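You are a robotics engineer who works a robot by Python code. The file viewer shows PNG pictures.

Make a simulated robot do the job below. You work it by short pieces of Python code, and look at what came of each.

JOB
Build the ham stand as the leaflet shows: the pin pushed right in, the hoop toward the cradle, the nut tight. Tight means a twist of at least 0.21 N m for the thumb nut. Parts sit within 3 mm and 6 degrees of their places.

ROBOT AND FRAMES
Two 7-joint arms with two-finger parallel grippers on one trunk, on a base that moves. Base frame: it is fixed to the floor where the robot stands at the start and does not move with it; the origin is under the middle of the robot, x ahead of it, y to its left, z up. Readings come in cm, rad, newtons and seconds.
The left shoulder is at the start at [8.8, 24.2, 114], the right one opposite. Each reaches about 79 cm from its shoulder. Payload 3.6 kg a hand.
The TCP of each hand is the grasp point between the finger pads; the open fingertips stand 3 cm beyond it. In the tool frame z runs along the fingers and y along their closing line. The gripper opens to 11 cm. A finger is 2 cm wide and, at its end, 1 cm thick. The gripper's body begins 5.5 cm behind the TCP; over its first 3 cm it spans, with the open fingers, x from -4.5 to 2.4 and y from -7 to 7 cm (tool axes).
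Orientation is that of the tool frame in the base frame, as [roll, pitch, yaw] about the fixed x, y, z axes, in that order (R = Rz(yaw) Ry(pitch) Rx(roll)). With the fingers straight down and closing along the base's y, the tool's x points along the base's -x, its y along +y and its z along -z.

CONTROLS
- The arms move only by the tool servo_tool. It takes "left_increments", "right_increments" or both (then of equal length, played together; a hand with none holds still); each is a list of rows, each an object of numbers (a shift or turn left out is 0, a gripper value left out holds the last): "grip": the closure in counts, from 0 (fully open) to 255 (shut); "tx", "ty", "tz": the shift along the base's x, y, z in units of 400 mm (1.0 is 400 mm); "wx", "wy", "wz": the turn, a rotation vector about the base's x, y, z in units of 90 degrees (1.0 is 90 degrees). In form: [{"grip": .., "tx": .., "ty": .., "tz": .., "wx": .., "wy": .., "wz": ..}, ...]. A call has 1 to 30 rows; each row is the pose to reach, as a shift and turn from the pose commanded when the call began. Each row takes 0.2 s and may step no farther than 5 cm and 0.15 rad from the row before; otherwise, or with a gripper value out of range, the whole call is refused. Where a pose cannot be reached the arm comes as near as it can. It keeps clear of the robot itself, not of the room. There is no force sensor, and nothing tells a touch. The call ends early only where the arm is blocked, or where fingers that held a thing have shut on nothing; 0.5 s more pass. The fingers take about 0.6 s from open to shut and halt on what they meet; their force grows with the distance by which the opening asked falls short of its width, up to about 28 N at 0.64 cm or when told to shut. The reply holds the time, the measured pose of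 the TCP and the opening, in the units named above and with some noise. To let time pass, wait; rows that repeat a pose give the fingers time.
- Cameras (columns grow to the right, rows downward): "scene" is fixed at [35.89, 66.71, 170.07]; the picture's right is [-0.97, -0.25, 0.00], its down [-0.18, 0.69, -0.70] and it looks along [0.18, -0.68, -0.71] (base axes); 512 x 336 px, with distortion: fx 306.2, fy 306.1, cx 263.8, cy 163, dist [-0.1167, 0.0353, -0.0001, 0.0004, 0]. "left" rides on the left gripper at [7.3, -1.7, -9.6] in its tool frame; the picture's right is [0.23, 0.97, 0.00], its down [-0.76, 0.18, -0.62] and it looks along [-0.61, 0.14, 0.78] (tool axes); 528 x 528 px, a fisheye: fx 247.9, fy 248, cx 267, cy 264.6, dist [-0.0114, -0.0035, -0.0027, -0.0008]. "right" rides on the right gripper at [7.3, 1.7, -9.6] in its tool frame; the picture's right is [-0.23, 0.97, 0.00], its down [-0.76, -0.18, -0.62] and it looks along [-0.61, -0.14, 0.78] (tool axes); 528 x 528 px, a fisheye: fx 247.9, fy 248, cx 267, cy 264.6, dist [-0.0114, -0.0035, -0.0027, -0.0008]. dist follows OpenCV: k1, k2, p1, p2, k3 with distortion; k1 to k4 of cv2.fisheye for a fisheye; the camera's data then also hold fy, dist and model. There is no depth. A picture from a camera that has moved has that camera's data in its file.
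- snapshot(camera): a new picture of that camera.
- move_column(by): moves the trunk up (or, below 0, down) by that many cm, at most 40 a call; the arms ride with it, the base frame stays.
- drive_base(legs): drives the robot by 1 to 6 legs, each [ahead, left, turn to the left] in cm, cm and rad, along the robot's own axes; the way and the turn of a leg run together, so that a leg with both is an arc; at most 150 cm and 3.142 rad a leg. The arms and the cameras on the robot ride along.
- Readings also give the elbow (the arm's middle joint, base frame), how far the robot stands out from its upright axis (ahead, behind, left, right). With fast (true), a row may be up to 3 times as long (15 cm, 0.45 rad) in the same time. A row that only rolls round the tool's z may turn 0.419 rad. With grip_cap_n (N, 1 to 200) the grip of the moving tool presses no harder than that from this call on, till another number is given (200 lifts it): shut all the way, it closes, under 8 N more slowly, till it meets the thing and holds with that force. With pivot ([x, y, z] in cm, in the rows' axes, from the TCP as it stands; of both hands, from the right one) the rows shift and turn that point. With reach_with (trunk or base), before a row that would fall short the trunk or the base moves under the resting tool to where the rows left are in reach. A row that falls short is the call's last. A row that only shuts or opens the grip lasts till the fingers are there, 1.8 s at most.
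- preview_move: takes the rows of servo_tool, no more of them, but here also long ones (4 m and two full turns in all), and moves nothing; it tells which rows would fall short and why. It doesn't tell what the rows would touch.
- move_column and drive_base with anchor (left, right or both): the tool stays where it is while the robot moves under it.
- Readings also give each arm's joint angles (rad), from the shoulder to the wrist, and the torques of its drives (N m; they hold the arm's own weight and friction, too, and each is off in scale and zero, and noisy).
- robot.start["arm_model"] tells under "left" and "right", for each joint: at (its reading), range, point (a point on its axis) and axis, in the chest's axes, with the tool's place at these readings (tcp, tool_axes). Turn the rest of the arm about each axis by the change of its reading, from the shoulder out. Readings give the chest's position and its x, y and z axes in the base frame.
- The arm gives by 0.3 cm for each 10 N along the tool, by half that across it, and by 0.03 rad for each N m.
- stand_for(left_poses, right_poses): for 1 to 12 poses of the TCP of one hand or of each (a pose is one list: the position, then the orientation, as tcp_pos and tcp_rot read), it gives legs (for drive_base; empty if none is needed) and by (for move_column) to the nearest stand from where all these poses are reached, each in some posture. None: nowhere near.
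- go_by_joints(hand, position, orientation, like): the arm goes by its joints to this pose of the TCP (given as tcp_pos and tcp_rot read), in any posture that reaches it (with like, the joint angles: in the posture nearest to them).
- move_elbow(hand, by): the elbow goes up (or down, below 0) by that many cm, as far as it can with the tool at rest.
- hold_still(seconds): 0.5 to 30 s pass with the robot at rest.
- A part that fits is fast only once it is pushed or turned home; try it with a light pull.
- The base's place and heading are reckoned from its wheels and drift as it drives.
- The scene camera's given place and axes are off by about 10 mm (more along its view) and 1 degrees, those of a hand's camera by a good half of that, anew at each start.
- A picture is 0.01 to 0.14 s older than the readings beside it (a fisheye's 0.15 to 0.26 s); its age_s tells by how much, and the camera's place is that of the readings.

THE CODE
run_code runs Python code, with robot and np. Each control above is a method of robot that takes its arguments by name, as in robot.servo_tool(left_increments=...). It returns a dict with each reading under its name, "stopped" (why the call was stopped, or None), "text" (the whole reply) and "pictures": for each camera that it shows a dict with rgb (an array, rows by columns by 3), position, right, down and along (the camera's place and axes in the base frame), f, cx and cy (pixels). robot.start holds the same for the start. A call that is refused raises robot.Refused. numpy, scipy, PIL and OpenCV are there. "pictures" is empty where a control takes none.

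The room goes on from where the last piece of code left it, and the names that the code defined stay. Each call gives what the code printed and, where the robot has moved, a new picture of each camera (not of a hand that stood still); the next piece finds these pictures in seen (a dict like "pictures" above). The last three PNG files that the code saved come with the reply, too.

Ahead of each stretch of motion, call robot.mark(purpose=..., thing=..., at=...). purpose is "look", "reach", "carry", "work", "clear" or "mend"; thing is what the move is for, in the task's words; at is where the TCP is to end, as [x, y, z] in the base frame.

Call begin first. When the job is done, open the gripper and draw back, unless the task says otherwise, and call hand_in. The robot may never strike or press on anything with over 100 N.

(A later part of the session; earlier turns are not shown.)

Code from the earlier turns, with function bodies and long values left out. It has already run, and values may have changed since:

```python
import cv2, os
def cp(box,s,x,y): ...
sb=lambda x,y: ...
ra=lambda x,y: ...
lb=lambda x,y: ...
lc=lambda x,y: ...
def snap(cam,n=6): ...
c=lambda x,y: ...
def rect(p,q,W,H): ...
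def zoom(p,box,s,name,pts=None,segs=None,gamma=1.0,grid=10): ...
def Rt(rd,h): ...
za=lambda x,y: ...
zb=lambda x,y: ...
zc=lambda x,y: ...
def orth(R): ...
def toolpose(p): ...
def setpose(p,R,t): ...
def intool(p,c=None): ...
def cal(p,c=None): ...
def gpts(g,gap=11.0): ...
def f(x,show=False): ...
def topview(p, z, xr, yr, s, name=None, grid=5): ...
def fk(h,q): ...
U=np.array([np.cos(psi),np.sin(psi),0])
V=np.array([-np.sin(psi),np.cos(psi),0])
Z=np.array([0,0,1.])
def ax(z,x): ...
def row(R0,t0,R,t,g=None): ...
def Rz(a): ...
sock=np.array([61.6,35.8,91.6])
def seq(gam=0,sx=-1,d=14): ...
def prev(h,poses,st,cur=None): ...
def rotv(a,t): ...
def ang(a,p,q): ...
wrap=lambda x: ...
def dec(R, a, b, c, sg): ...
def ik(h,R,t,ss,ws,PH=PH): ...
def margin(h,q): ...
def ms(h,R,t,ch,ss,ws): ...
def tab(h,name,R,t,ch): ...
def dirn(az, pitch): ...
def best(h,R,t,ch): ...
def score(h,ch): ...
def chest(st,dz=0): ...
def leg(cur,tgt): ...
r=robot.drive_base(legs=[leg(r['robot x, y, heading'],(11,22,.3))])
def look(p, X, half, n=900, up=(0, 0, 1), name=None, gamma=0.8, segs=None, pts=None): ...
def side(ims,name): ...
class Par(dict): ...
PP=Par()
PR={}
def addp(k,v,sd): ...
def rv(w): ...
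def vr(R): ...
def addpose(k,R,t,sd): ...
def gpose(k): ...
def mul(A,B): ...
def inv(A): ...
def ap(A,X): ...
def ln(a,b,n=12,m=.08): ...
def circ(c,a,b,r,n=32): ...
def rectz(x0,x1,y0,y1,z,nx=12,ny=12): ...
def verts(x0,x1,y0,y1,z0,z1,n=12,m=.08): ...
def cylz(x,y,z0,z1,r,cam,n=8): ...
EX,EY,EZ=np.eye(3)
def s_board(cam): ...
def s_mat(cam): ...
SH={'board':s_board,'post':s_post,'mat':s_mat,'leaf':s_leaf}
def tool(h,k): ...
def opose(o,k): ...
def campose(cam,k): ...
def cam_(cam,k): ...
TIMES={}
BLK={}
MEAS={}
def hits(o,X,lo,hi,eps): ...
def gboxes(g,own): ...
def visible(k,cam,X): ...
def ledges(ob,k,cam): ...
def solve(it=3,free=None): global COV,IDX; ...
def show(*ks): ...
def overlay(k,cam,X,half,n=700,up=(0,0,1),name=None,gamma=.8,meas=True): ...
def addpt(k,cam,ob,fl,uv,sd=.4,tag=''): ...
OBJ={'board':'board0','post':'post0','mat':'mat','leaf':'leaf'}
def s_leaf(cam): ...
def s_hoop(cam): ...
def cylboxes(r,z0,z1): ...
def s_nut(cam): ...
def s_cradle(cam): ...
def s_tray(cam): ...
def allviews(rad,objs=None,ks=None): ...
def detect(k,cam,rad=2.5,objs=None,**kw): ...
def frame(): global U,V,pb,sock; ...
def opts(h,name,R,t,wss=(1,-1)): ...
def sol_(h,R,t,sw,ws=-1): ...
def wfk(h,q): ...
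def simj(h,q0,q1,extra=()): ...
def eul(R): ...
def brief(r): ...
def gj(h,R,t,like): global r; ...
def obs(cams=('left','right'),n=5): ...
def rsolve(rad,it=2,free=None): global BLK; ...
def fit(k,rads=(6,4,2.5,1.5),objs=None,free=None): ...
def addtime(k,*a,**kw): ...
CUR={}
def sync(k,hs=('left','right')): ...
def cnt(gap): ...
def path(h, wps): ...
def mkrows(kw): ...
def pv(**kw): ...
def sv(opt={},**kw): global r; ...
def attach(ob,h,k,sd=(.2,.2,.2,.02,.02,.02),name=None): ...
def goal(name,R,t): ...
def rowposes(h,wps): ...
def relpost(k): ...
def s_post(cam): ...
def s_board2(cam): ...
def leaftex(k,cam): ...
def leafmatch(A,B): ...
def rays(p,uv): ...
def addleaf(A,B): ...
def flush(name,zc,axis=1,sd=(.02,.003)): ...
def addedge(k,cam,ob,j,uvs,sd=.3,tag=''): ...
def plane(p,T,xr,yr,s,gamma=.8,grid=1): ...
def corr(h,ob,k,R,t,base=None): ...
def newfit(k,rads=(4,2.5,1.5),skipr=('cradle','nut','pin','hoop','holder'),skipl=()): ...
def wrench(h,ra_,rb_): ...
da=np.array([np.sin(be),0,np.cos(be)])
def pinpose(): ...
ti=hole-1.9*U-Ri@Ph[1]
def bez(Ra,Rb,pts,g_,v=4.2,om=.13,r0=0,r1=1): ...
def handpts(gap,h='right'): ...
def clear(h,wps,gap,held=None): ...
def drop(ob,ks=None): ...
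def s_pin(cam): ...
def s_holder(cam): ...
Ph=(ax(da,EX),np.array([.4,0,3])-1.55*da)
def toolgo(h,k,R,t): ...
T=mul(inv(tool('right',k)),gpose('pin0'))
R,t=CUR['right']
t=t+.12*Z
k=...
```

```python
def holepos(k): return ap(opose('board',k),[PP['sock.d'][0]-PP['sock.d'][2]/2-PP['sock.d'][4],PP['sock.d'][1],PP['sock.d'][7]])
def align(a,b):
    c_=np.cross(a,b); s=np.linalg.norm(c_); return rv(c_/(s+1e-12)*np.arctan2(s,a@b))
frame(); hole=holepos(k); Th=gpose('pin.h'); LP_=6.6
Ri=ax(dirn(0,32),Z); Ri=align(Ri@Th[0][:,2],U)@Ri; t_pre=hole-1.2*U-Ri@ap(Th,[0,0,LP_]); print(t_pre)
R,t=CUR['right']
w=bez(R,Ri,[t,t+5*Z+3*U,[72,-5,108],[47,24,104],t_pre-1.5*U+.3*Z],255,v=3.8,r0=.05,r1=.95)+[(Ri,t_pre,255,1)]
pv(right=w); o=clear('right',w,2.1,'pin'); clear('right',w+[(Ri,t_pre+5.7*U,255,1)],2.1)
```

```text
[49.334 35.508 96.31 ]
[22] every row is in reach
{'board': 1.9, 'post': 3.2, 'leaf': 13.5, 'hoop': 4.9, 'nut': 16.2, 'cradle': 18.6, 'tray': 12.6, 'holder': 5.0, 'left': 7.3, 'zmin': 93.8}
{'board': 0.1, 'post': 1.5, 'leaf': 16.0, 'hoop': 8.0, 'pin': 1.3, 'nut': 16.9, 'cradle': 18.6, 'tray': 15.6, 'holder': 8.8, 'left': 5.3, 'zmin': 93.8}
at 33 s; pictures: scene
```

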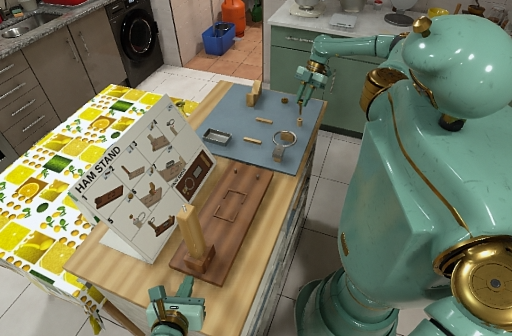

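```python
sv(right=w); k=obs(); newfit(k,skipl=('hoop','holder','nut','cradle')); show(f'right@{k}','pin.h','pin.d','sock.d','post.b')
def relpin(k):
    T=mul(inv(opose('board',k)),opose('pin',k)); h_=ap(inv(opose('board',k)),holepos(k)); print('tip vs hole',ap(T,[0,0,LP_])-h_,'underside',ap(T,[0,0,PP['pin.d'][1]])-h_,'dir',T[0][:,2]); return ap(T,[0,0,LP_])-h_,T[0][:,2]
relpin(k)
overlay(k,'left',hole-2.5*U,5.5,900,name='a.png'); overlay(k,'right',hole-2*U,5.5,900,name='b.png');
```

```text
t 37.6 stopped None
left [59.04, 45.26, 100.24] [3.133, -1.077, -1.35] gap 0.0 q [1.08, 0.534, -1.216, 1.131, 2.576, -1.29, 2.011] tau [14.49, -0.48, 6.52, 2.31, 0.89, 0.35, -0.04]
right [49.34, 35.36, 96.28] [-3.134, -0.98, -0.083] gap 2.09 q [1.342, -0.133, -2.061, 1.67, 1.438, -2.419, 0.145] tau [12.84, -2.0, 6.34, 2.04, -0.67, -0.75, -0.07]
right read-aim [ 0.006 -0.148 -0.03 ] [0.004 0.006 0.001]
right@15 [49.163 35.299 96.371  0.002  0.    -0.002] +- [0.038 0.035 0.039 0.001 0.002 0.001]
pin.h [-0.31  -0.082  1.547 -0.002 -0.021  0.002] +- [0.029 0.022 0.047 0.017 0.006 0.025]
pin.d [1.071 2.037 0.416 4.496] +- [0.004 0.013 0.004 0.599]
sock.d [ 0.019 16.398  2.719  4.127  1.304  1.309  5.033  2.857  0.467] +- [0.011 0.018 0.011 0.019 0.009 0.009 0.012 0.026 0.016]
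post.b [-0.006 16.344  0.135 -0.005 -0.003  0.011] +- [0.023 0.024 0.044 0.001 0.002 0.003]
tip vs hole [-1.386 -0.199 -0.059] underside [-5.947 -0.231  0.074] dir [ 1.     0.007 -0.029]
at 38 s; pictures: scene, right, a.png, b.png
```

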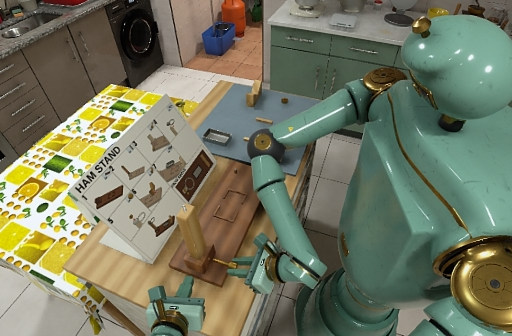

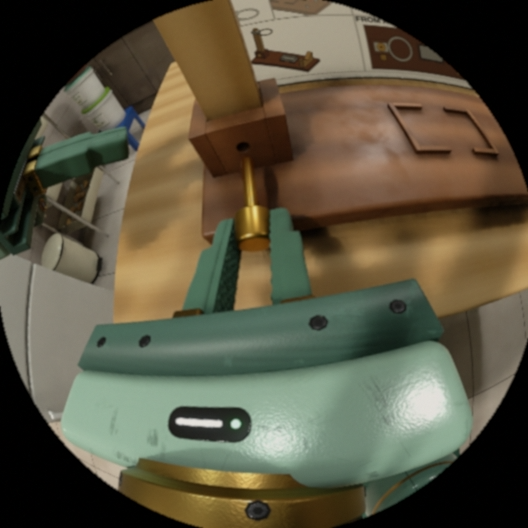

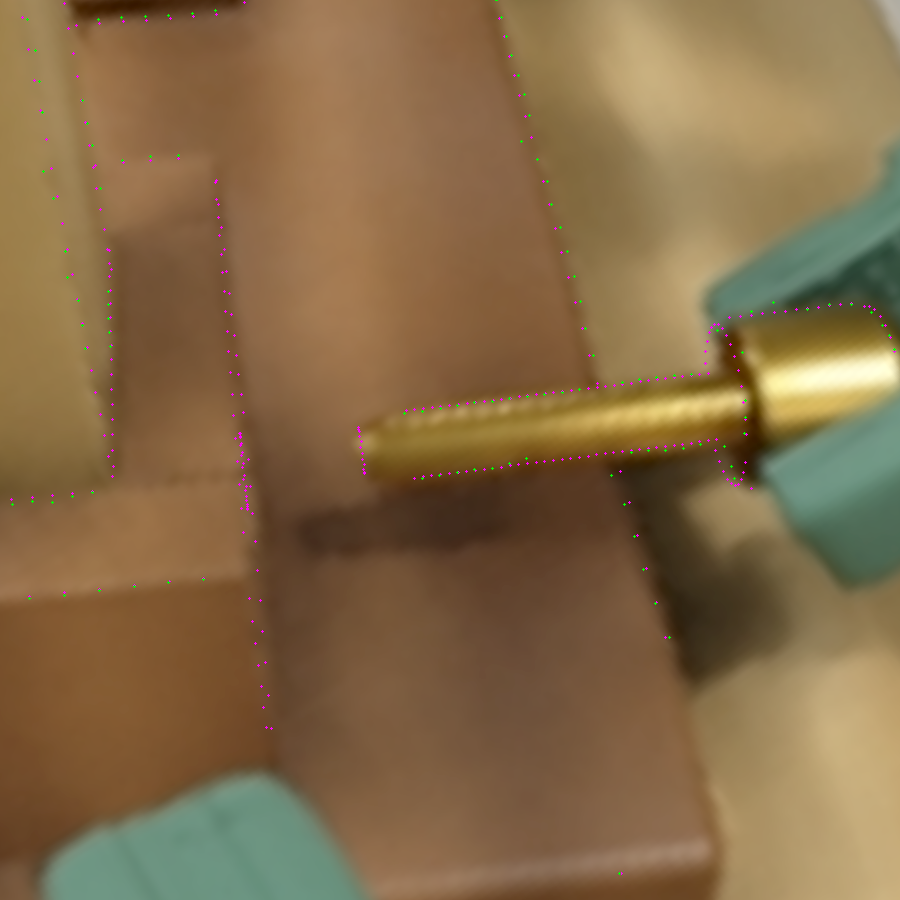

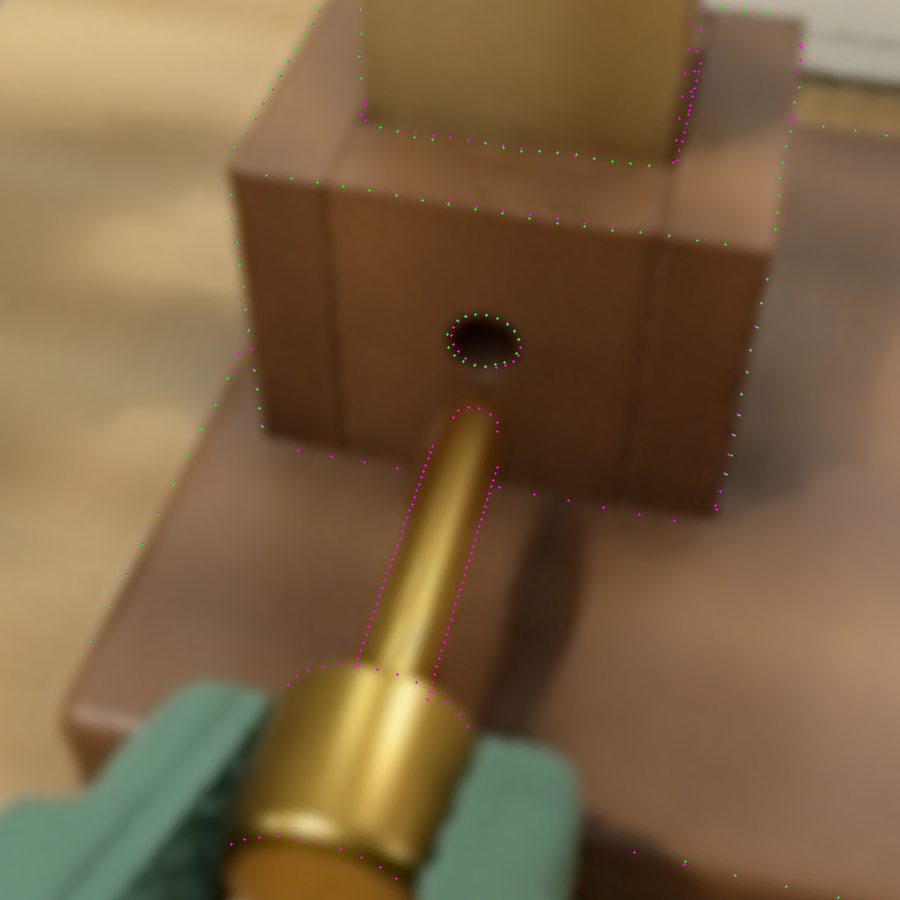

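```python
def pingo(k,depth,gain=1):
    frame(); T=opose('pin',k); tip=ap(T,[0,0,LP_]); A=rv(vr(align(T[0][:,2],U))*gain); R,t=CUR['right']
    d=holepos(k)+depth*U-tip; d=d*gain+U*(d@U)*(1-gain)
    return A@R,tip+d+A@(t-tip)
T=pingo(k,-.05)
sv(right=[(*T,255,.8)]); k=obs(); newfit(k,skipl=('hoop','holder','nut','cradle')); relpin(k)
side([overlay(k,'left',hole-2*U,4,700),overlay(k,'right',hole-1*U,4,700)],'a.png')
```

```text
t 38.3 stopped None
left [59.04, 45.25, 100.24] [3.133, -1.077, -1.35] gap 0.0 q [1.08, 0.534, -1.216, 1.131, 2.576, -1.29, 2.011] tau [14.92, 0.06, 6.34, 2.54, 0.94, 0.35, -0.01]
right [50.56, 35.41, 95.98] [-3.141, -1.013, -0.078] gap 2.09 q [1.339, -0.133, -2.072, 1.628, 1.386, -2.386, 0.099] tau [12.68, -1.95, 5.78, 1.76, -0.78, -0.97, 0.01]
right read-aim [-0.096 -0.218 -0.168] [0.001 0.003 0.007]
tip vs hole [-0.074  0.065 -0.149] underside [-4.656  0.028 -0.13 ] dir [ 1.     0.008 -0.004]
at 38 s; pictures: scene, right, a.png
```

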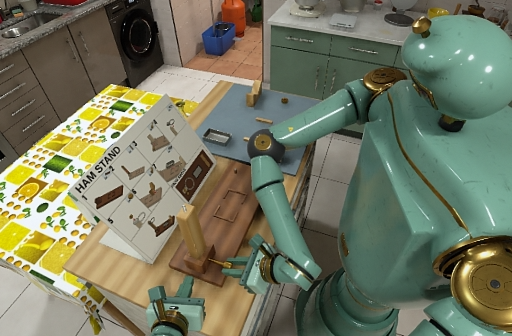

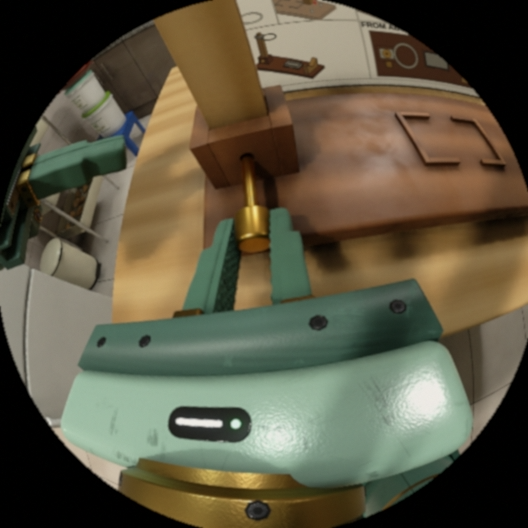

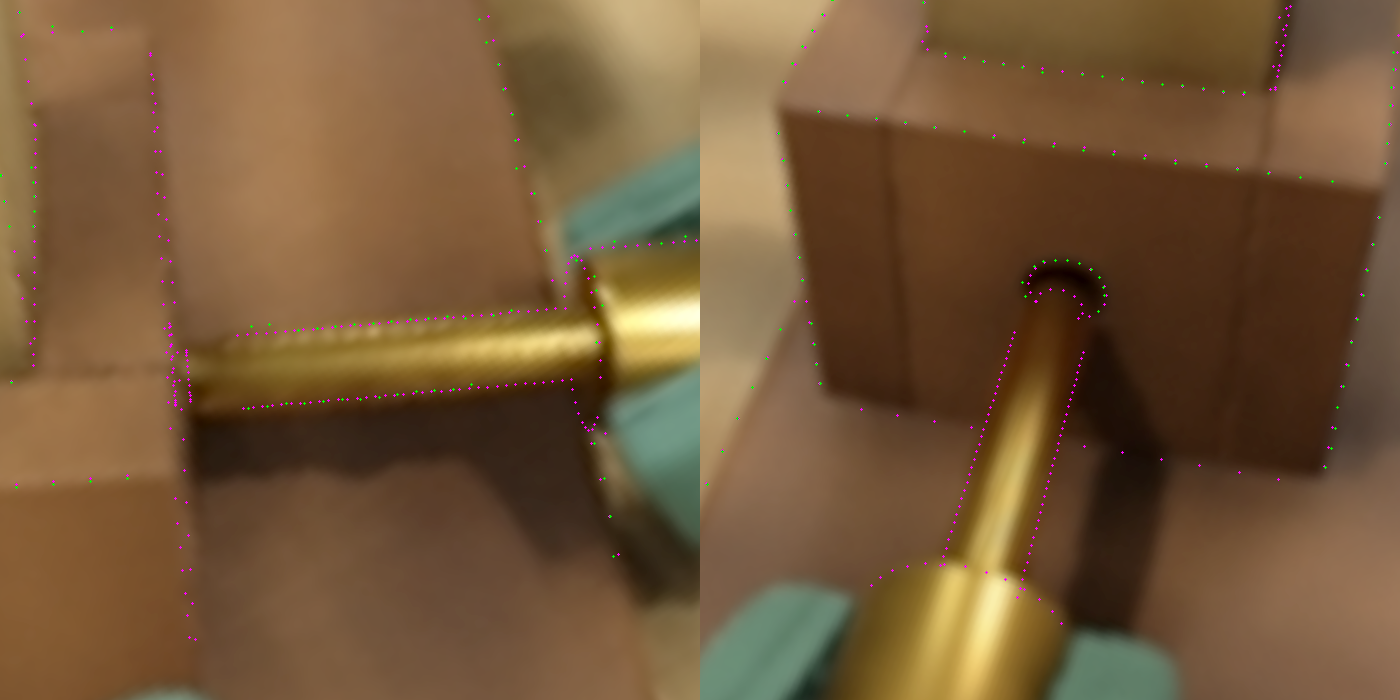

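```python
def shift(a,b,box):
    A=a['rgb'][box[1]:box[3],box[0]:box[2]].astype(np.float32).mean(2); B=b['rgb'].astype(np.float32).mean(2)
    M=np.array([[1,0,box[0]],[0,1,box[1]]],np.float32); cc,M=cv2.findTransformECC(A,B,M,cv2.MOTION_TRANSLATION,(3,50,1e-5),None,3); return M[:,2]-box[:2]
Lref=TIMES[k]['pic']['left']
def boardmoved():
    p=snap('left',2); s=shift(Lref,p,(165,190,200,225))-shift(Lref,p,(120,90,200,140)); print('board shift px',s.round(2)); return np.linalg.norm(s)
robot.mark(purpose='work',thing='pin',at=(CUR['right'][1]+4.7*U).tolist())
r_free=r; R,t=CUR['right']; t=t+.17*Z-.05*V
sv(right=[(R,t+.1*U,255,1),(R,t+1.1*U,255,.5)]); F,M=wrench('right',r_free,r)
if boardmoved()<1 and F[0]<6:
    sv(right=[(R,t+3.3*U,255,.6)]); F,M=wrench('right',r_free,r); boardmoved()
k=obs(); newfit(k,skipl=('hoop','holder','nut','cradle')); relpin(k)
side([overlay(k,'left',hole-2*U,4,700),overlay(k,'right',hole-1*U,4,700)],'a.png')
```

```text
t 39.1 stopped None
left [59.03, 45.21, 100.25] [3.133, -1.077, -1.35] gap 0.0 q [1.08, 0.534, -1.216, 1.131, 2.576, -1.29, 2.011] tau [14.74, 0.39, 6.18, 2.58, 0.85, 0.42, -0.05]
right [51.75, 35.41, 95.97] [3.14, -1.012, -0.08] gap 2.09 q [1.346, -0.119, -2.068, 1.613, 1.356, -2.346, 0.056] tau [12.62, -3.01, 6.27, 1.8, -1.01, -0.95, -0.08]
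right read-aim [ 0.004 -0.06  -0.348] [-0.     0.004  0.003]
hand pushes (u,v,z) F [-0.3  3.5 -0.7] M [-0.16 -0.03 -0.09]
board shift px [-0.01 -0.03]
t 40.4 stopped None
left [59.05, 45.27, 100.23] [3.131, -1.077, -1.35] gap 0.0 q [1.082, 0.534, -1.216, 1.131, 2.576, -1.29, 2.012] tau [14.45, 0.06, 6.29, 2.2, 0.94, 0.36, -0.05]
right [53.87, 35.27, 96.15] [3.137, -1.004, -0.08] gap 2.09 q [1.367, -0.082, -2.059, 1.597, 1.29, -2.25, -0.042] tau [16.76, -1.43, 7.34, 1.11, -1.73, -2.03, -0.05]
right read-aim [-0.065  0.019 -0.168] [-0.001  0.012  0.001]
hand pushes (u,v,z) F [ 3.1 -0.5  8.2] M [0.07 0.42 0.24]
board shift px [0.05 0.08]
tip vs hole [3.334 0.06  0.063] underside [-1.268  0.051  0.088] dir [ 1.     0.002 -0.006]
at 40 s; pictures: scene, right, a.png
```

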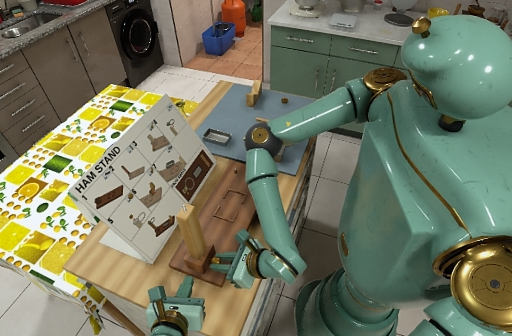

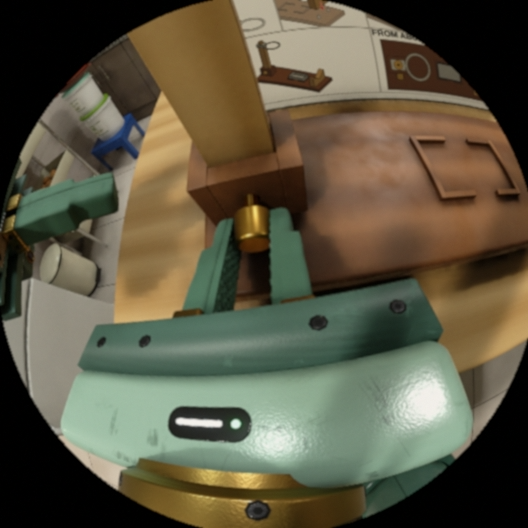

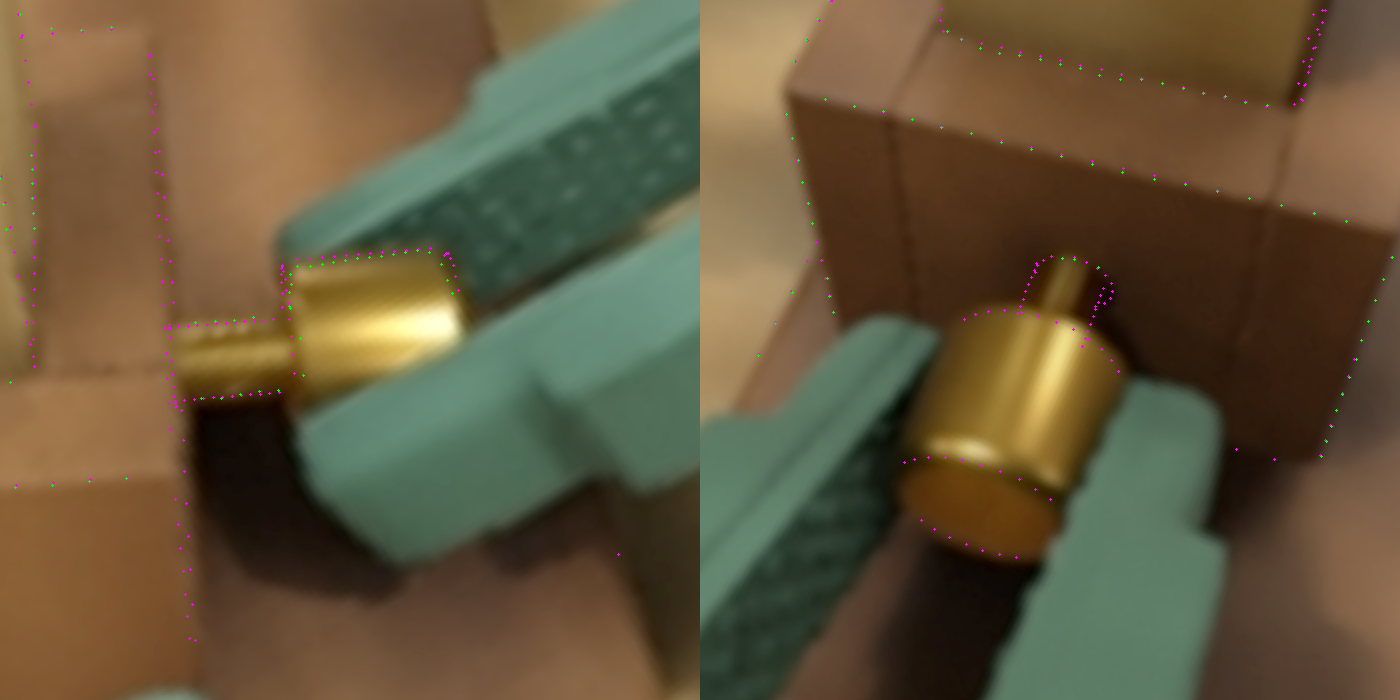

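```python
R,t=CUR['right']; t=t-.13*Z
sv(right=[(R,t+1.2*U,255,.3)]); F,M=wrench('right',r_free,r); boardmoved()
k=obs(); newfit(k,skipl=('hoop','holder','nut','cradle')); relpin(k)
side([overlay(k,'left',hole-2*U,4,700),overlay(k,'right',hole-1*U,4,700)],'a.png')
```

```text
t 41.7 stopped None
left [59.04, 45.24, 100.23] [3.131, -1.077, -1.35] gap 0.0 q [1.08, 0.534, -1.216, 1.131, 2.576, -1.29, 2.012] tau [14.65, 0.58, 6.16, 2.59, 0.94, 0.33, -0.03]
right [55.04, 35.12, 96.21] [3.138, -1.006, -0.083] gap 2.09 q [1.374, -0.07, -2.059, 1.576, 1.26, -2.206, -0.084] tau [17.33, -1.55, 7.5, 0.37, -2.0, -2.27, -0.03]
right read-aim [-0.089 -0.012  0.022] [-0.001  0.01  -0.001]
hand pushes (u,v,z) F [3.9 2.1 7.5] M [-0.15  0.11 -0.16]
board shift px [-0.1  -0.03]
tip vs hole [4.403 0.049 0.045] underside [-0.197  0.057  0.051] dir [ 1.    -0.002 -0.001]
at 42 s; pictures: scene, right, a.png
```

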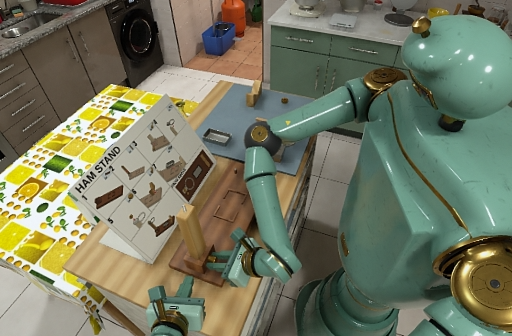

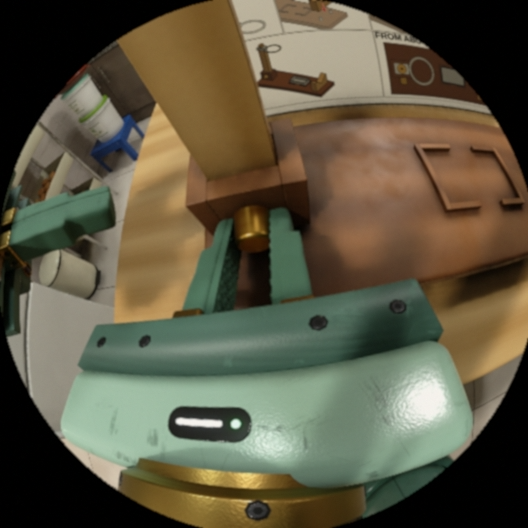

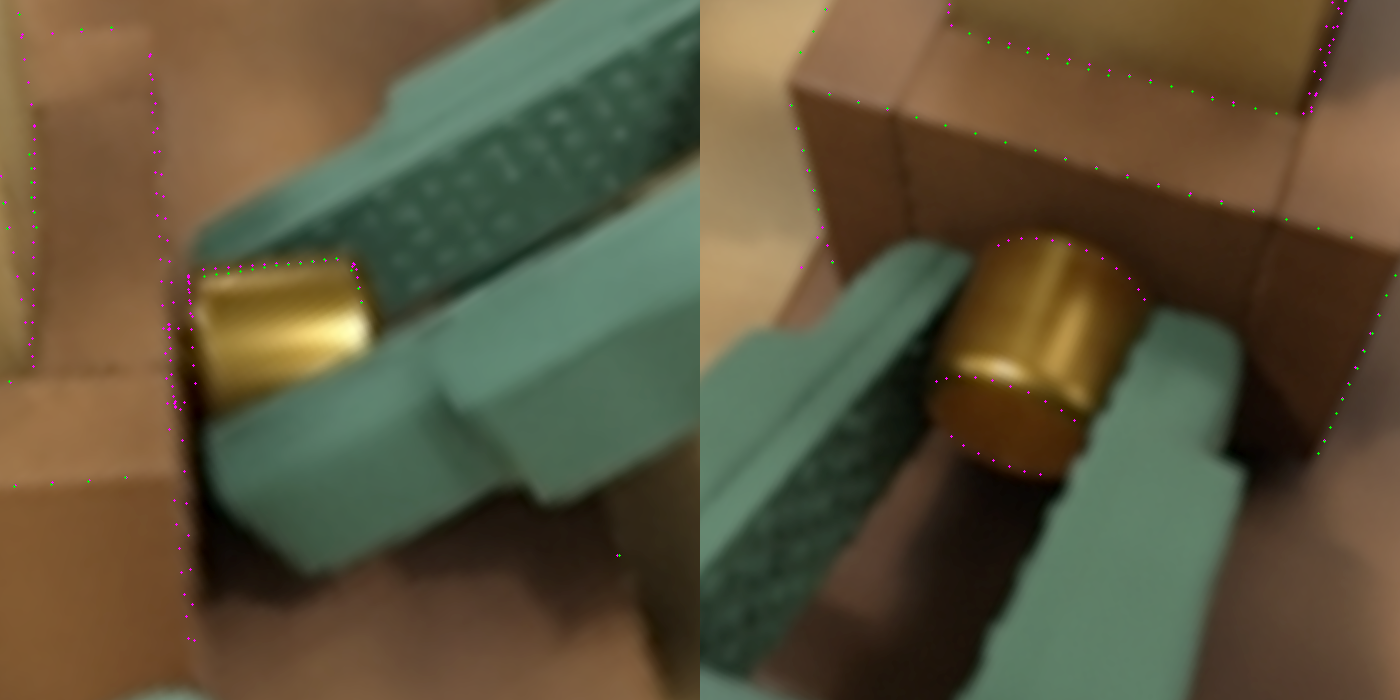

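```python
R,t=CUR['right']; t=t-.1*Z
sv(right=[(R,t+.45*U,255,.23)]); F,M=wrench('right',r_free,r); boardmoved()
k=obs(); newfit(k,skipl=('hoop','holder','nut','cradle')); relpin(k)
side([overlay(k,'left',hole-2*U,4,700),overlay(k,'right',hole-1*U,4,700)],'a.png')
```

```text
t 42.6 stopped None
left [58.86, 45.25, 100.29] [3.132, -1.078, -1.35] gap 0.0 q [1.08, 0.534, -1.216, 1.131, 2.576, -1.29, 2.011] tau [14.3, -0.55, 6.42, 2.47, 0.86, 0.37, 0.0]
right [55.31, 35.19, 96.06] [3.141, -1.01, -0.087] gap 2.09 q [1.372, -0.07, -2.059, 1.562, 1.25, -2.192, -0.096] tau [16.67, -0.21, 5.96, -0.54, -1.68, -1.77, -0.06]
right read-aim [-0.267  0.103 -0.028] [ 0.     0.006 -0.003]
hand pushes (u,v,z) F [7.6 2.2 1.6] M [-0.09  0.09 -0.  ]
board shift px [-2.37 -1.28]
tip vs hole [4.528 0.056 0.056] underside [-0.077  0.047  0.02 ] dir [1.    0.002 0.008]
at 43 s; pictures: scene, a.png
```

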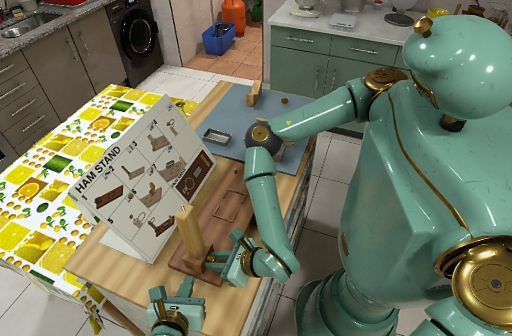

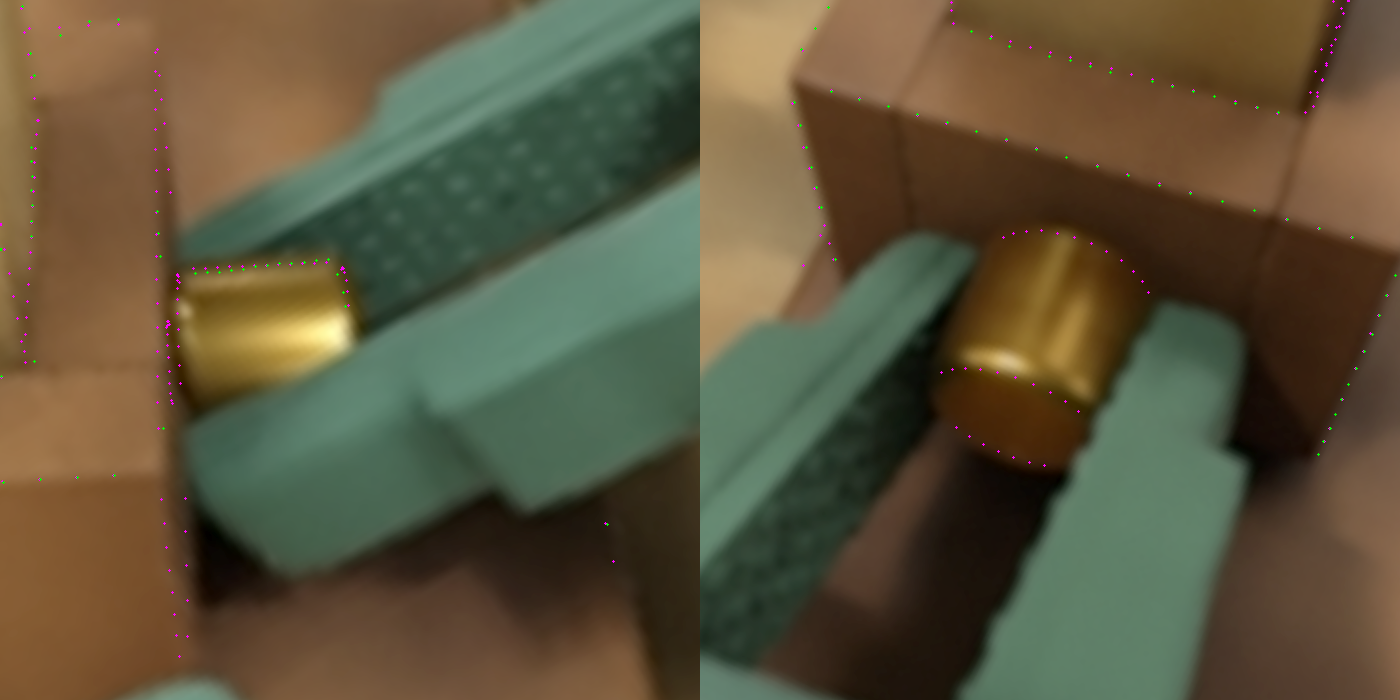

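```python
def newboard(k,sd=(.3,.3,.02)):
    old=TIMES[k]['obj']['board']; name=f'board{k}'; addpose(name,*gpose(old),[sd[0],sd[1],1,1e-5,1e-5,sd[2]]); OBJ['board']=name; TIMES[k]['obj']['board']=name
    BLK[('bz',name)]=lambda:(np.array([(PP[name][2]-PP['board0'][2])/.005]),np.ones(1),1e3)
newboard(k); fit(k,(3,2,1.5)); show('board0',OBJ['board'],'pin.h','pin.d'); relpin(k-1); relpin(k)
side([look(cam_('left',k_),holepos(k_)-1*U,2.2,700,up=(0,0,1))  for k_ in (k-1,k)],'a.png')
side([overlay(k_,'left',holepos(k_)-1*U,2.2,700)  for k_ in (k-1,k)],'b.png')
```

```text
board0 [59.264 18.188 92.27   0.     0.    -0.011] +- [0.027 0.027 0.033 0.    0.    0.001]
board19 [59.44  18.235 92.27   0.     0.    -0.007] +- [0.033 0.032 0.033 0.    0.    0.001]
pin.h [-0.337 -0.093  1.627 -0.004 -0.013  0.003] +- [0.025 0.02  0.038 0.017 0.005 0.025]
pin.d [1.072 1.997 0.417 4.461] +- [0.004 0.012 0.004 0.596]
tip vs hole [4.418 0.05  0.041] underside [-0.185  0.057  0.042] dir [ 1.    -0.002 -0.   ]
tip vs hole [4.522 0.058 0.037] underside [-0.081  0.051  0.018] dir [1.    0.002 0.004]
at 43 s; pictures: a.png, b.png
```

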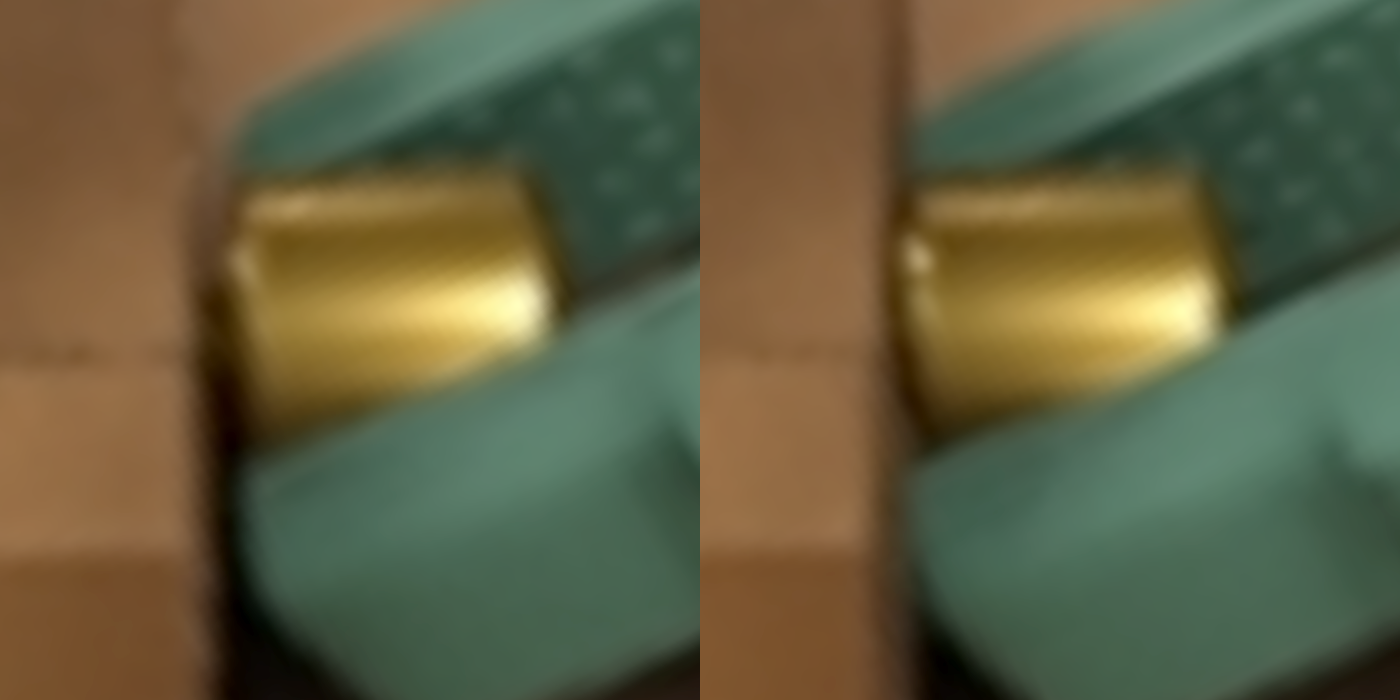

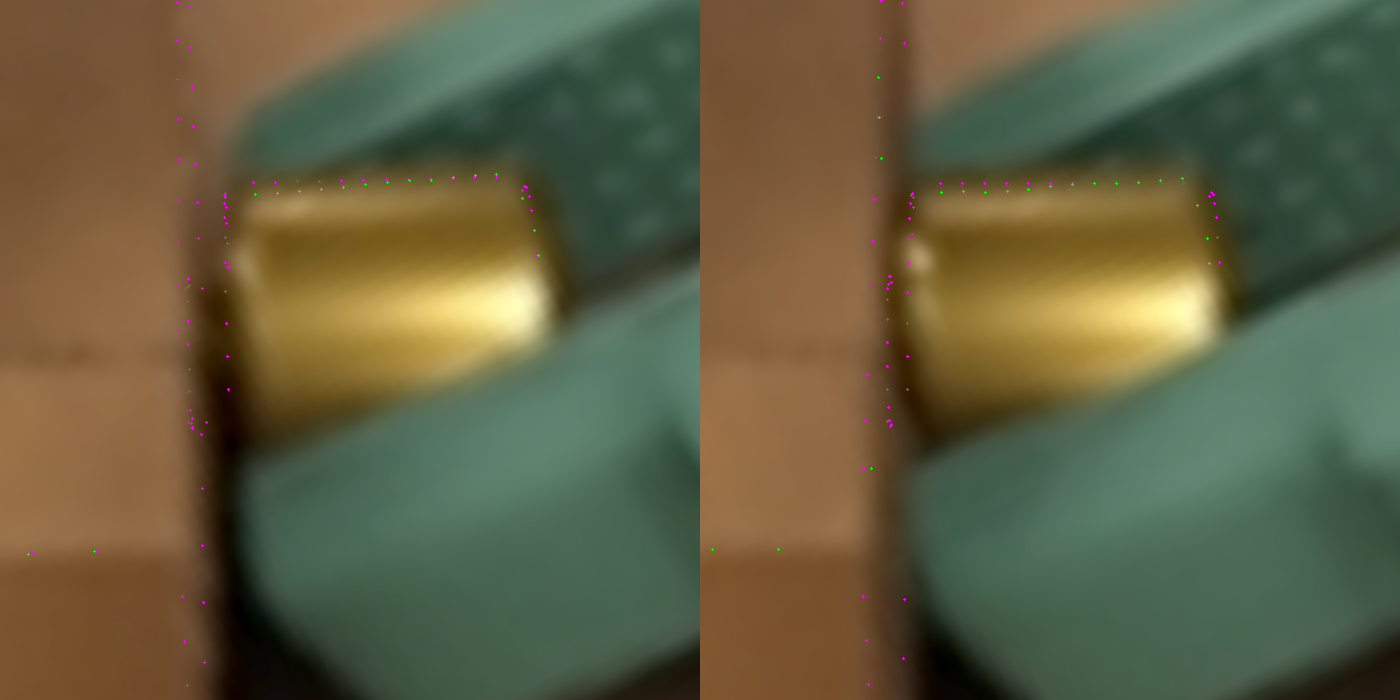

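```python
Lref=TIMES[k]['pic']['left']; R,t=CUR['right']; t_home=t.copy()
sv(right=[(R,t-.45*U,255,.23)]); F,M=wrench('right',r_free,r); boardmoved()
k=obs(); newboard(k); newfit(k,skipl=('hoop','holder','nut','cradle')); relpin(k); show(OBJ['board'])
side([look(cam_('left',k_),holepos(k_)-1*U,2.2,700,up=(0,0,1))  for k_ in (k-1,k)],'a.png')
```

```text
t 43.2 stopped None
left [59.03, 45.18, 100.26] [3.132, -1.079, -1.35] gap 0.0 q [1.08, 0.534, -1.216, 1.131, 2.576, -1.29, 2.011] tau [15.02, 0.36, 5.99, 2.45, 0.98, 0.32, -0.05]
right [55.29, 35.17, 96.04] [3.138, -1.013, -0.083] gap 2.09 q [1.372, -0.07, -2.061, 1.567, 1.25, -2.203, -0.086] tau [13.42, -2.09, 6.26, 1.54, -0.93, -0.94, -0.01]
right read-aim [ 0.161  0.038 -0.048] [-0.001  0.003 -0.001]
hand pushes (u,v,z) F [1.3 1.5 0.8] M [-0.03  0.27 -0.  ]
board shift px [0.   0.09]
tip vs hole [4.549 0.061 0.031] underside [-0.065  0.053  0.006] dir [1.    0.002 0.005]
board20 [59.447 18.231 92.266  0.     0.    -0.   ] +- [0.032 0.032 0.033 0.    0.    0.001]
at 43 s; pictures: scene, a.png
```

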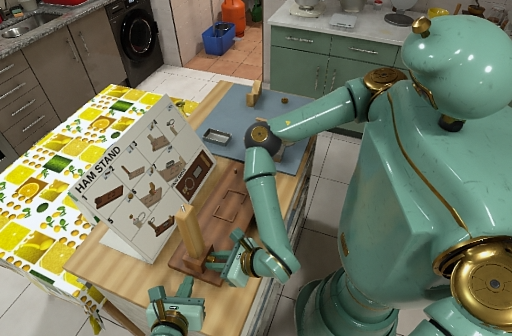

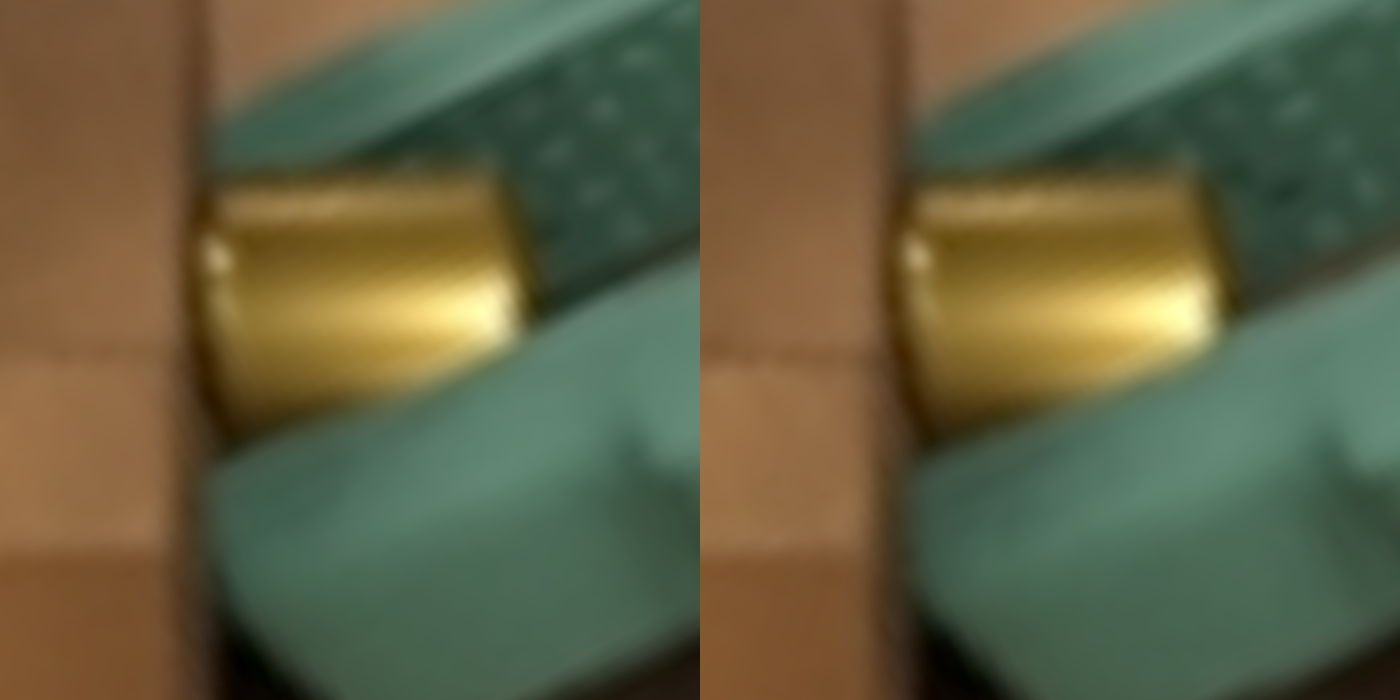

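```python
R,t=CUR['right']
sv(right=[(R,t-.4*U,255,.2)]); F,M=wrench('right',r_free,r); boardmoved()
k=obs(); newboard(k); newfit(k,skipl=('hoop','holder','nut','cradle')); relpin(k); show(OBJ['board'],f'right@{k-1}',f'right@{k}')
side([look(cam_('left',k_),holepos(k_)-1*U,2.2,700,up=(0,0,1))  for k_ in (k-1,k)],'a.png')
```

```text
t 44.1 stopped None
left [59.01, 45.19, 100.26] [3.133, -1.079, -1.35] gap 0.0 q [1.08, 0.534, -1.216, 1.131, 2.576, -1.29, 2.011] tau [14.87, 0.37, 6.34, 2.33, 0.91, 0.3, -0.03]
right [54.77, 35.27, 96.11] [3.14, -1.01, -0.08] gap 2.09 q [1.367, -0.077, -2.061, 1.578, 1.264, -2.222, -0.07] tau [13.61, -2.09, 6.23, 1.57, -0.7, -0.96, 0.02]
right read-aim [0.039 0.098 0.022] [-0.     0.006  0.003]
hand pushes (u,v,z) F [0.5 0.7 1.6] M [-0.13  0.32 -0.21]
board shift px [0.02 0.12]
tip vs hole [3.957 0.105 0.004] underside [-0.673  0.06  -0.024] dir [1.    0.01  0.006]
board21 [59.45  18.224 92.266  0.     0.    -0.   ] +- [0.032 0.031 0.032 0.    0.    0.001]
right@20 [55.298 35.096 96.261  0.001  0.005 -0.003] +- [0.038 0.032 0.028 0.001 0.001 0.001]
right@21 [54.696 35.136 96.235  0.001  0.001 -0.   ] +- [0.038 0.032 0.027 0.001 0.001 0.001]
at 44 s; pictures: scene, right, a.png
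```

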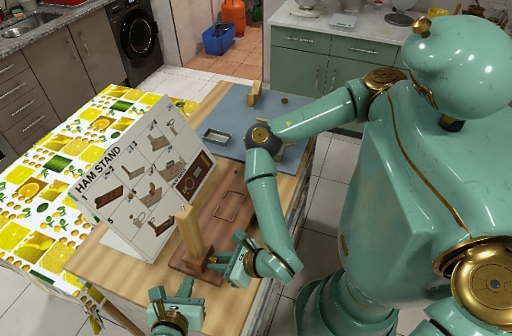

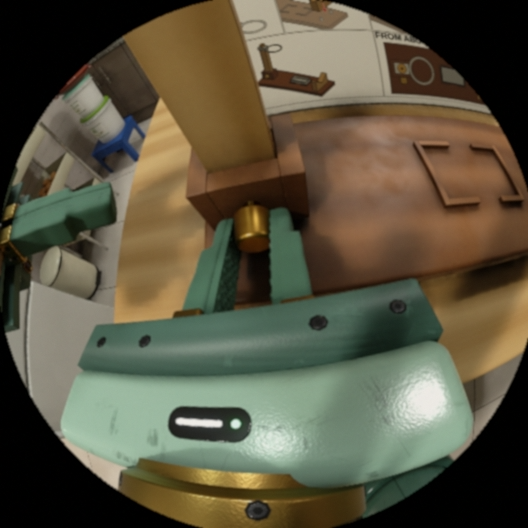

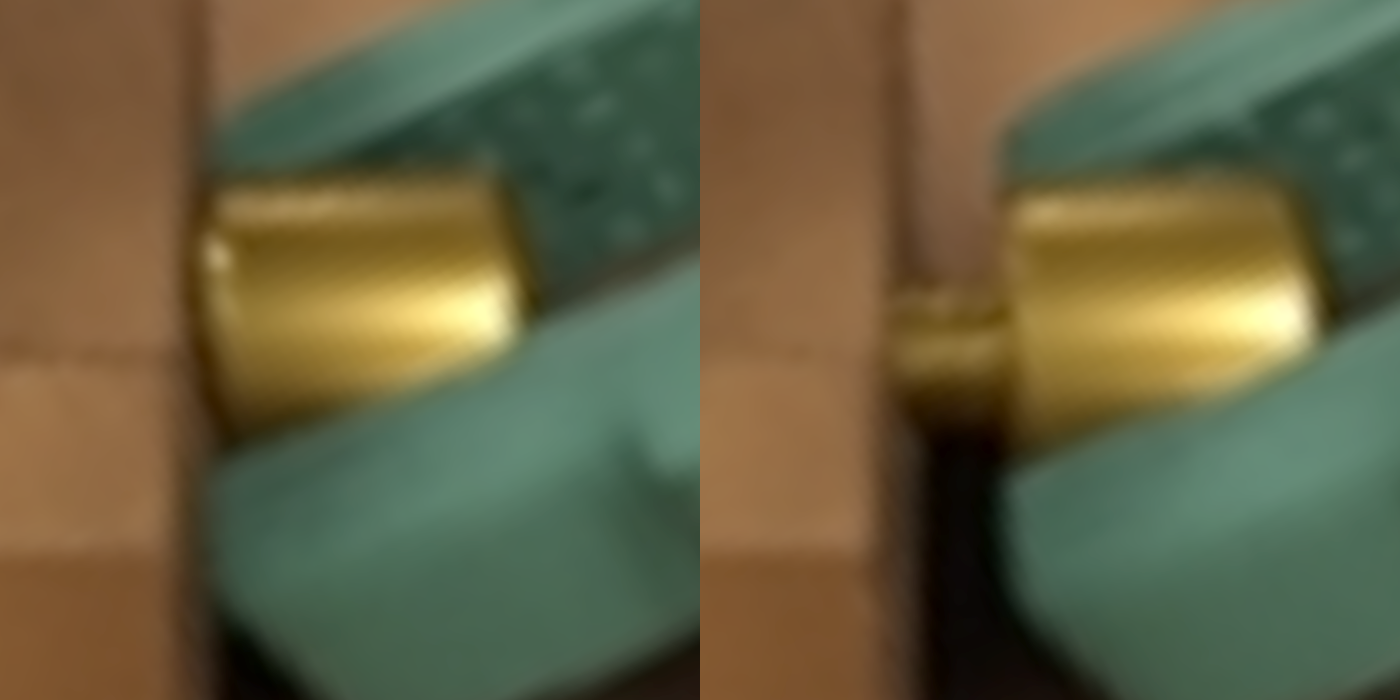

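```python
frame(); Rl_=ax(dirn(-90,36),Z); tl_=sock+(2.67+1.0+.5)*U+1.8*V+3.9*Z-3*Rl_[:,2]
Tl_=toolgo('left',k,Rl_,tl_); print(tl_,Tl_[1]); opts('left','stop',Rl_,tl_,(-1,))
wl=bez(CUR['left'][0],Tl_[0],[CUR['left'][1],Tl_[1]+5*V+1.5*Z+.8*U,Tl_[1]],255,v=1.7,r1=.8)
R,t=CUR['right']; wr=[(R,t-4.9*U,255,.8)]
pv(left=wl,right=wr); clear('left',wl,0); clear('left',[wl[-1]],0);
```

```text
[65.808 38.278 97.93 ] [65.764 38.314 97.703]
stop            | ..................... sw   0 m-9.00   nan   nan   nan   nan   nan   nan   nan
[7, 7] left hand would fall short: row 4, 5, 6, 7 (row 4: the arm is stretched; short by 0.8 cm and 0.035 rad; the last pose is in reach with the trunk moved by -15.0 cm; with reach_with the robot looks for a place from which the rows are in reach)
{'board': 0.4, 'post': 1.5, 'leaf': 6.8, 'hoop': 44.8, 'pin': 2.7, 'nut': 78.8, 'cradle': 72.3, 'tray': 45.9, 'holder': 67.5, 'right': 4.9, 'zmin': 95.1}
{'board': 0.4, 'post': 1.2, 'leaf': 6.8, 'hoop': 44.8, 'pin': 2.7, 'nut': 78.8, 'cradle': 72.3, 'tray': 45.9, 'holder': 67.5, 'right': 3.8, 'zmin': 95.1}
at 44 s; pictures: scene
```

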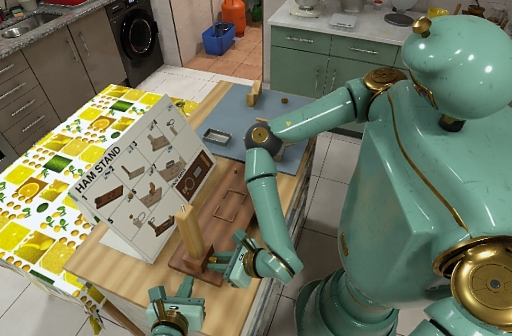

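```python
for az,pt in ((-65,45),(-60,45),(-65,52),(-55,40)):
    Rl_=ax(dirn(az,pt),Z); tl_=sock+5.3*U+3.0*V+.6*Z-Rl_@np.array([-.92,0,3])
    Tl_=toolgo('left',k,Rl_,tl_); opts('left',f'{az} {pt}',Rl_,tl_-Z,(-1,))
    wl=bez(CUR['left'][0],Tl_[0],[CUR['left'][1],Tl_[1]+3*V+4*Z+.5*U,Tl_[1]],255,v=2,r1=.85)
    pv(left=wl+[(Tl_[0],Tl_[1]-1.2*Z,255,1)],right=wr); clear('left',wl,0)
```

```text
-65 45          | 1123344444431...0.... sw  35 m 0.43   1.0   0.0  -0.7   0.7   1.7  -1.5   2.3
[9, 9] every row is in reach
{'board': 0.3, 'post': 1.9, 'leaf': 6.8, 'hoop': 45.3, 'pin': 3.3, 'nut': 78.9, 'cradle': 72.5, 'tray': 46.0, 'holder': 67.9, 'right': 3.4, 'zmin': 92.6}
-60 45          | 11233445555420..0.... sw  55 m 0.56   1.0   0.2  -1.0   0.9   1.9  -1.2   2.4
[8, 8] every row is in reach
{'board': 0.2, 'post': 1.4, 'leaf': 6.8, 'hoop': 45.3, 'pin': 3.2, 'nut': 78.9, 'cradle': 72.4, 'tray': 45.9, 'holder': 67.9, 'right': 2.9, 'zmin': 92.6}
-65 52          | 01223344444431....... sw  45 m 0.44   1.1   0.0  -0.9   0.7   1.7  -1.4   2.4
[9, 9] every row is in reach
{'board': 0.3, 'post': 1.0, 'leaf': 6.7, 'hoop': 45.2, 'pin': 3.2, 'nut': 78.8, 'cradle': 72.4, 'tray': 45.8, 'holder': 67.8, 'right': 3.2, 'zmin': 92.6}
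-55 40          | 1123445566642..00.... sw  70 m 0.66   1.1   0.3  -1.3   1.0   2.1  -0.9   2.3
[8, 8] every row is in reach
{'board': 0.1, 'post': 1.5, 'leaf': 6.9, 'hoop': 45.3, 'pin': 3.2, 'nut': 78.9, 'cradle': 72.5, 'tray': 45.9, 'holder': 67.9, 'right': 2.1, 'zmin': 92.6}
at 44 s; pictures: scene
```

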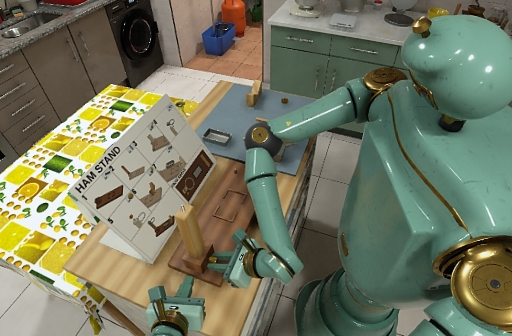

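```python
Tview=CUR['left']
Rl_=ax(dirn(-64,44),Z); tl_=sock+5.3*U+2.8*V+.6*Z-Rl_@np.array([-.92,0,3]); Tl_=toolgo('left',k,Rl_,tl_)
wl=bez(CUR['left'][0],Tl_[0],[CUR['left'][1],Tl_[1]+3*V+4*Z+.5*U,Tl_[1]],255,v=2,r1=.85)
robot.mark(purpose='work',thing='pin',at=t_home.tolist())
sv(left=wl,right=wr); k=obs(); newfit(k,skipl=('hoop','holder','nut','cradle')); relpin(k); show(f'left@{k}')
print('left tip',ap(inv(opose('board',k)),ap(tool('left',k),[-.92,0,3]))-[*PP['sock.d'][:2],0])
overlay(k,'right',hole-1*U,7,900,name='a.png');
```

```text
t 46.2 stopped None
left [66.12, 38.08, 95.3] [-3.139, -0.803, -1.225] gap 0.0 q [1.197, 0.195, -1.391, 0.817, 2.26, -1.087, 2.189] tau [16.17, -2.41, 5.28, 1.64, 0.53, 0.27, 0.01]
right [49.84, 35.64, 96.08] [3.14, -1.013, -0.081] gap 2.09 q [1.325, -0.14, -2.065, 1.634, 1.414, -2.431, 0.134] tau [12.1, -2.17, 5.68, 1.69, -0.68, -0.86, -0.04]
left read-aim [-0.077 -0.13  -0.092] [0.003 0.004 0.001]
right read-aim [-0.019 -0.056 -0.008] [-0.     0.003  0.002]
tip vs hole [-0.896 -0.023 -0.067] underside [-5.522 -0.093 -0.108] dir [1.    0.015 0.009]
left@22 [66.122 38.093 95.399 -0.007 -0.004  0.001] +- [0.031 0.027 0.027 0.001 0.001 0.001]
left tip [5.204 2.705 0.403]
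at 46 s; pictures: scene, right, left, a.png
```

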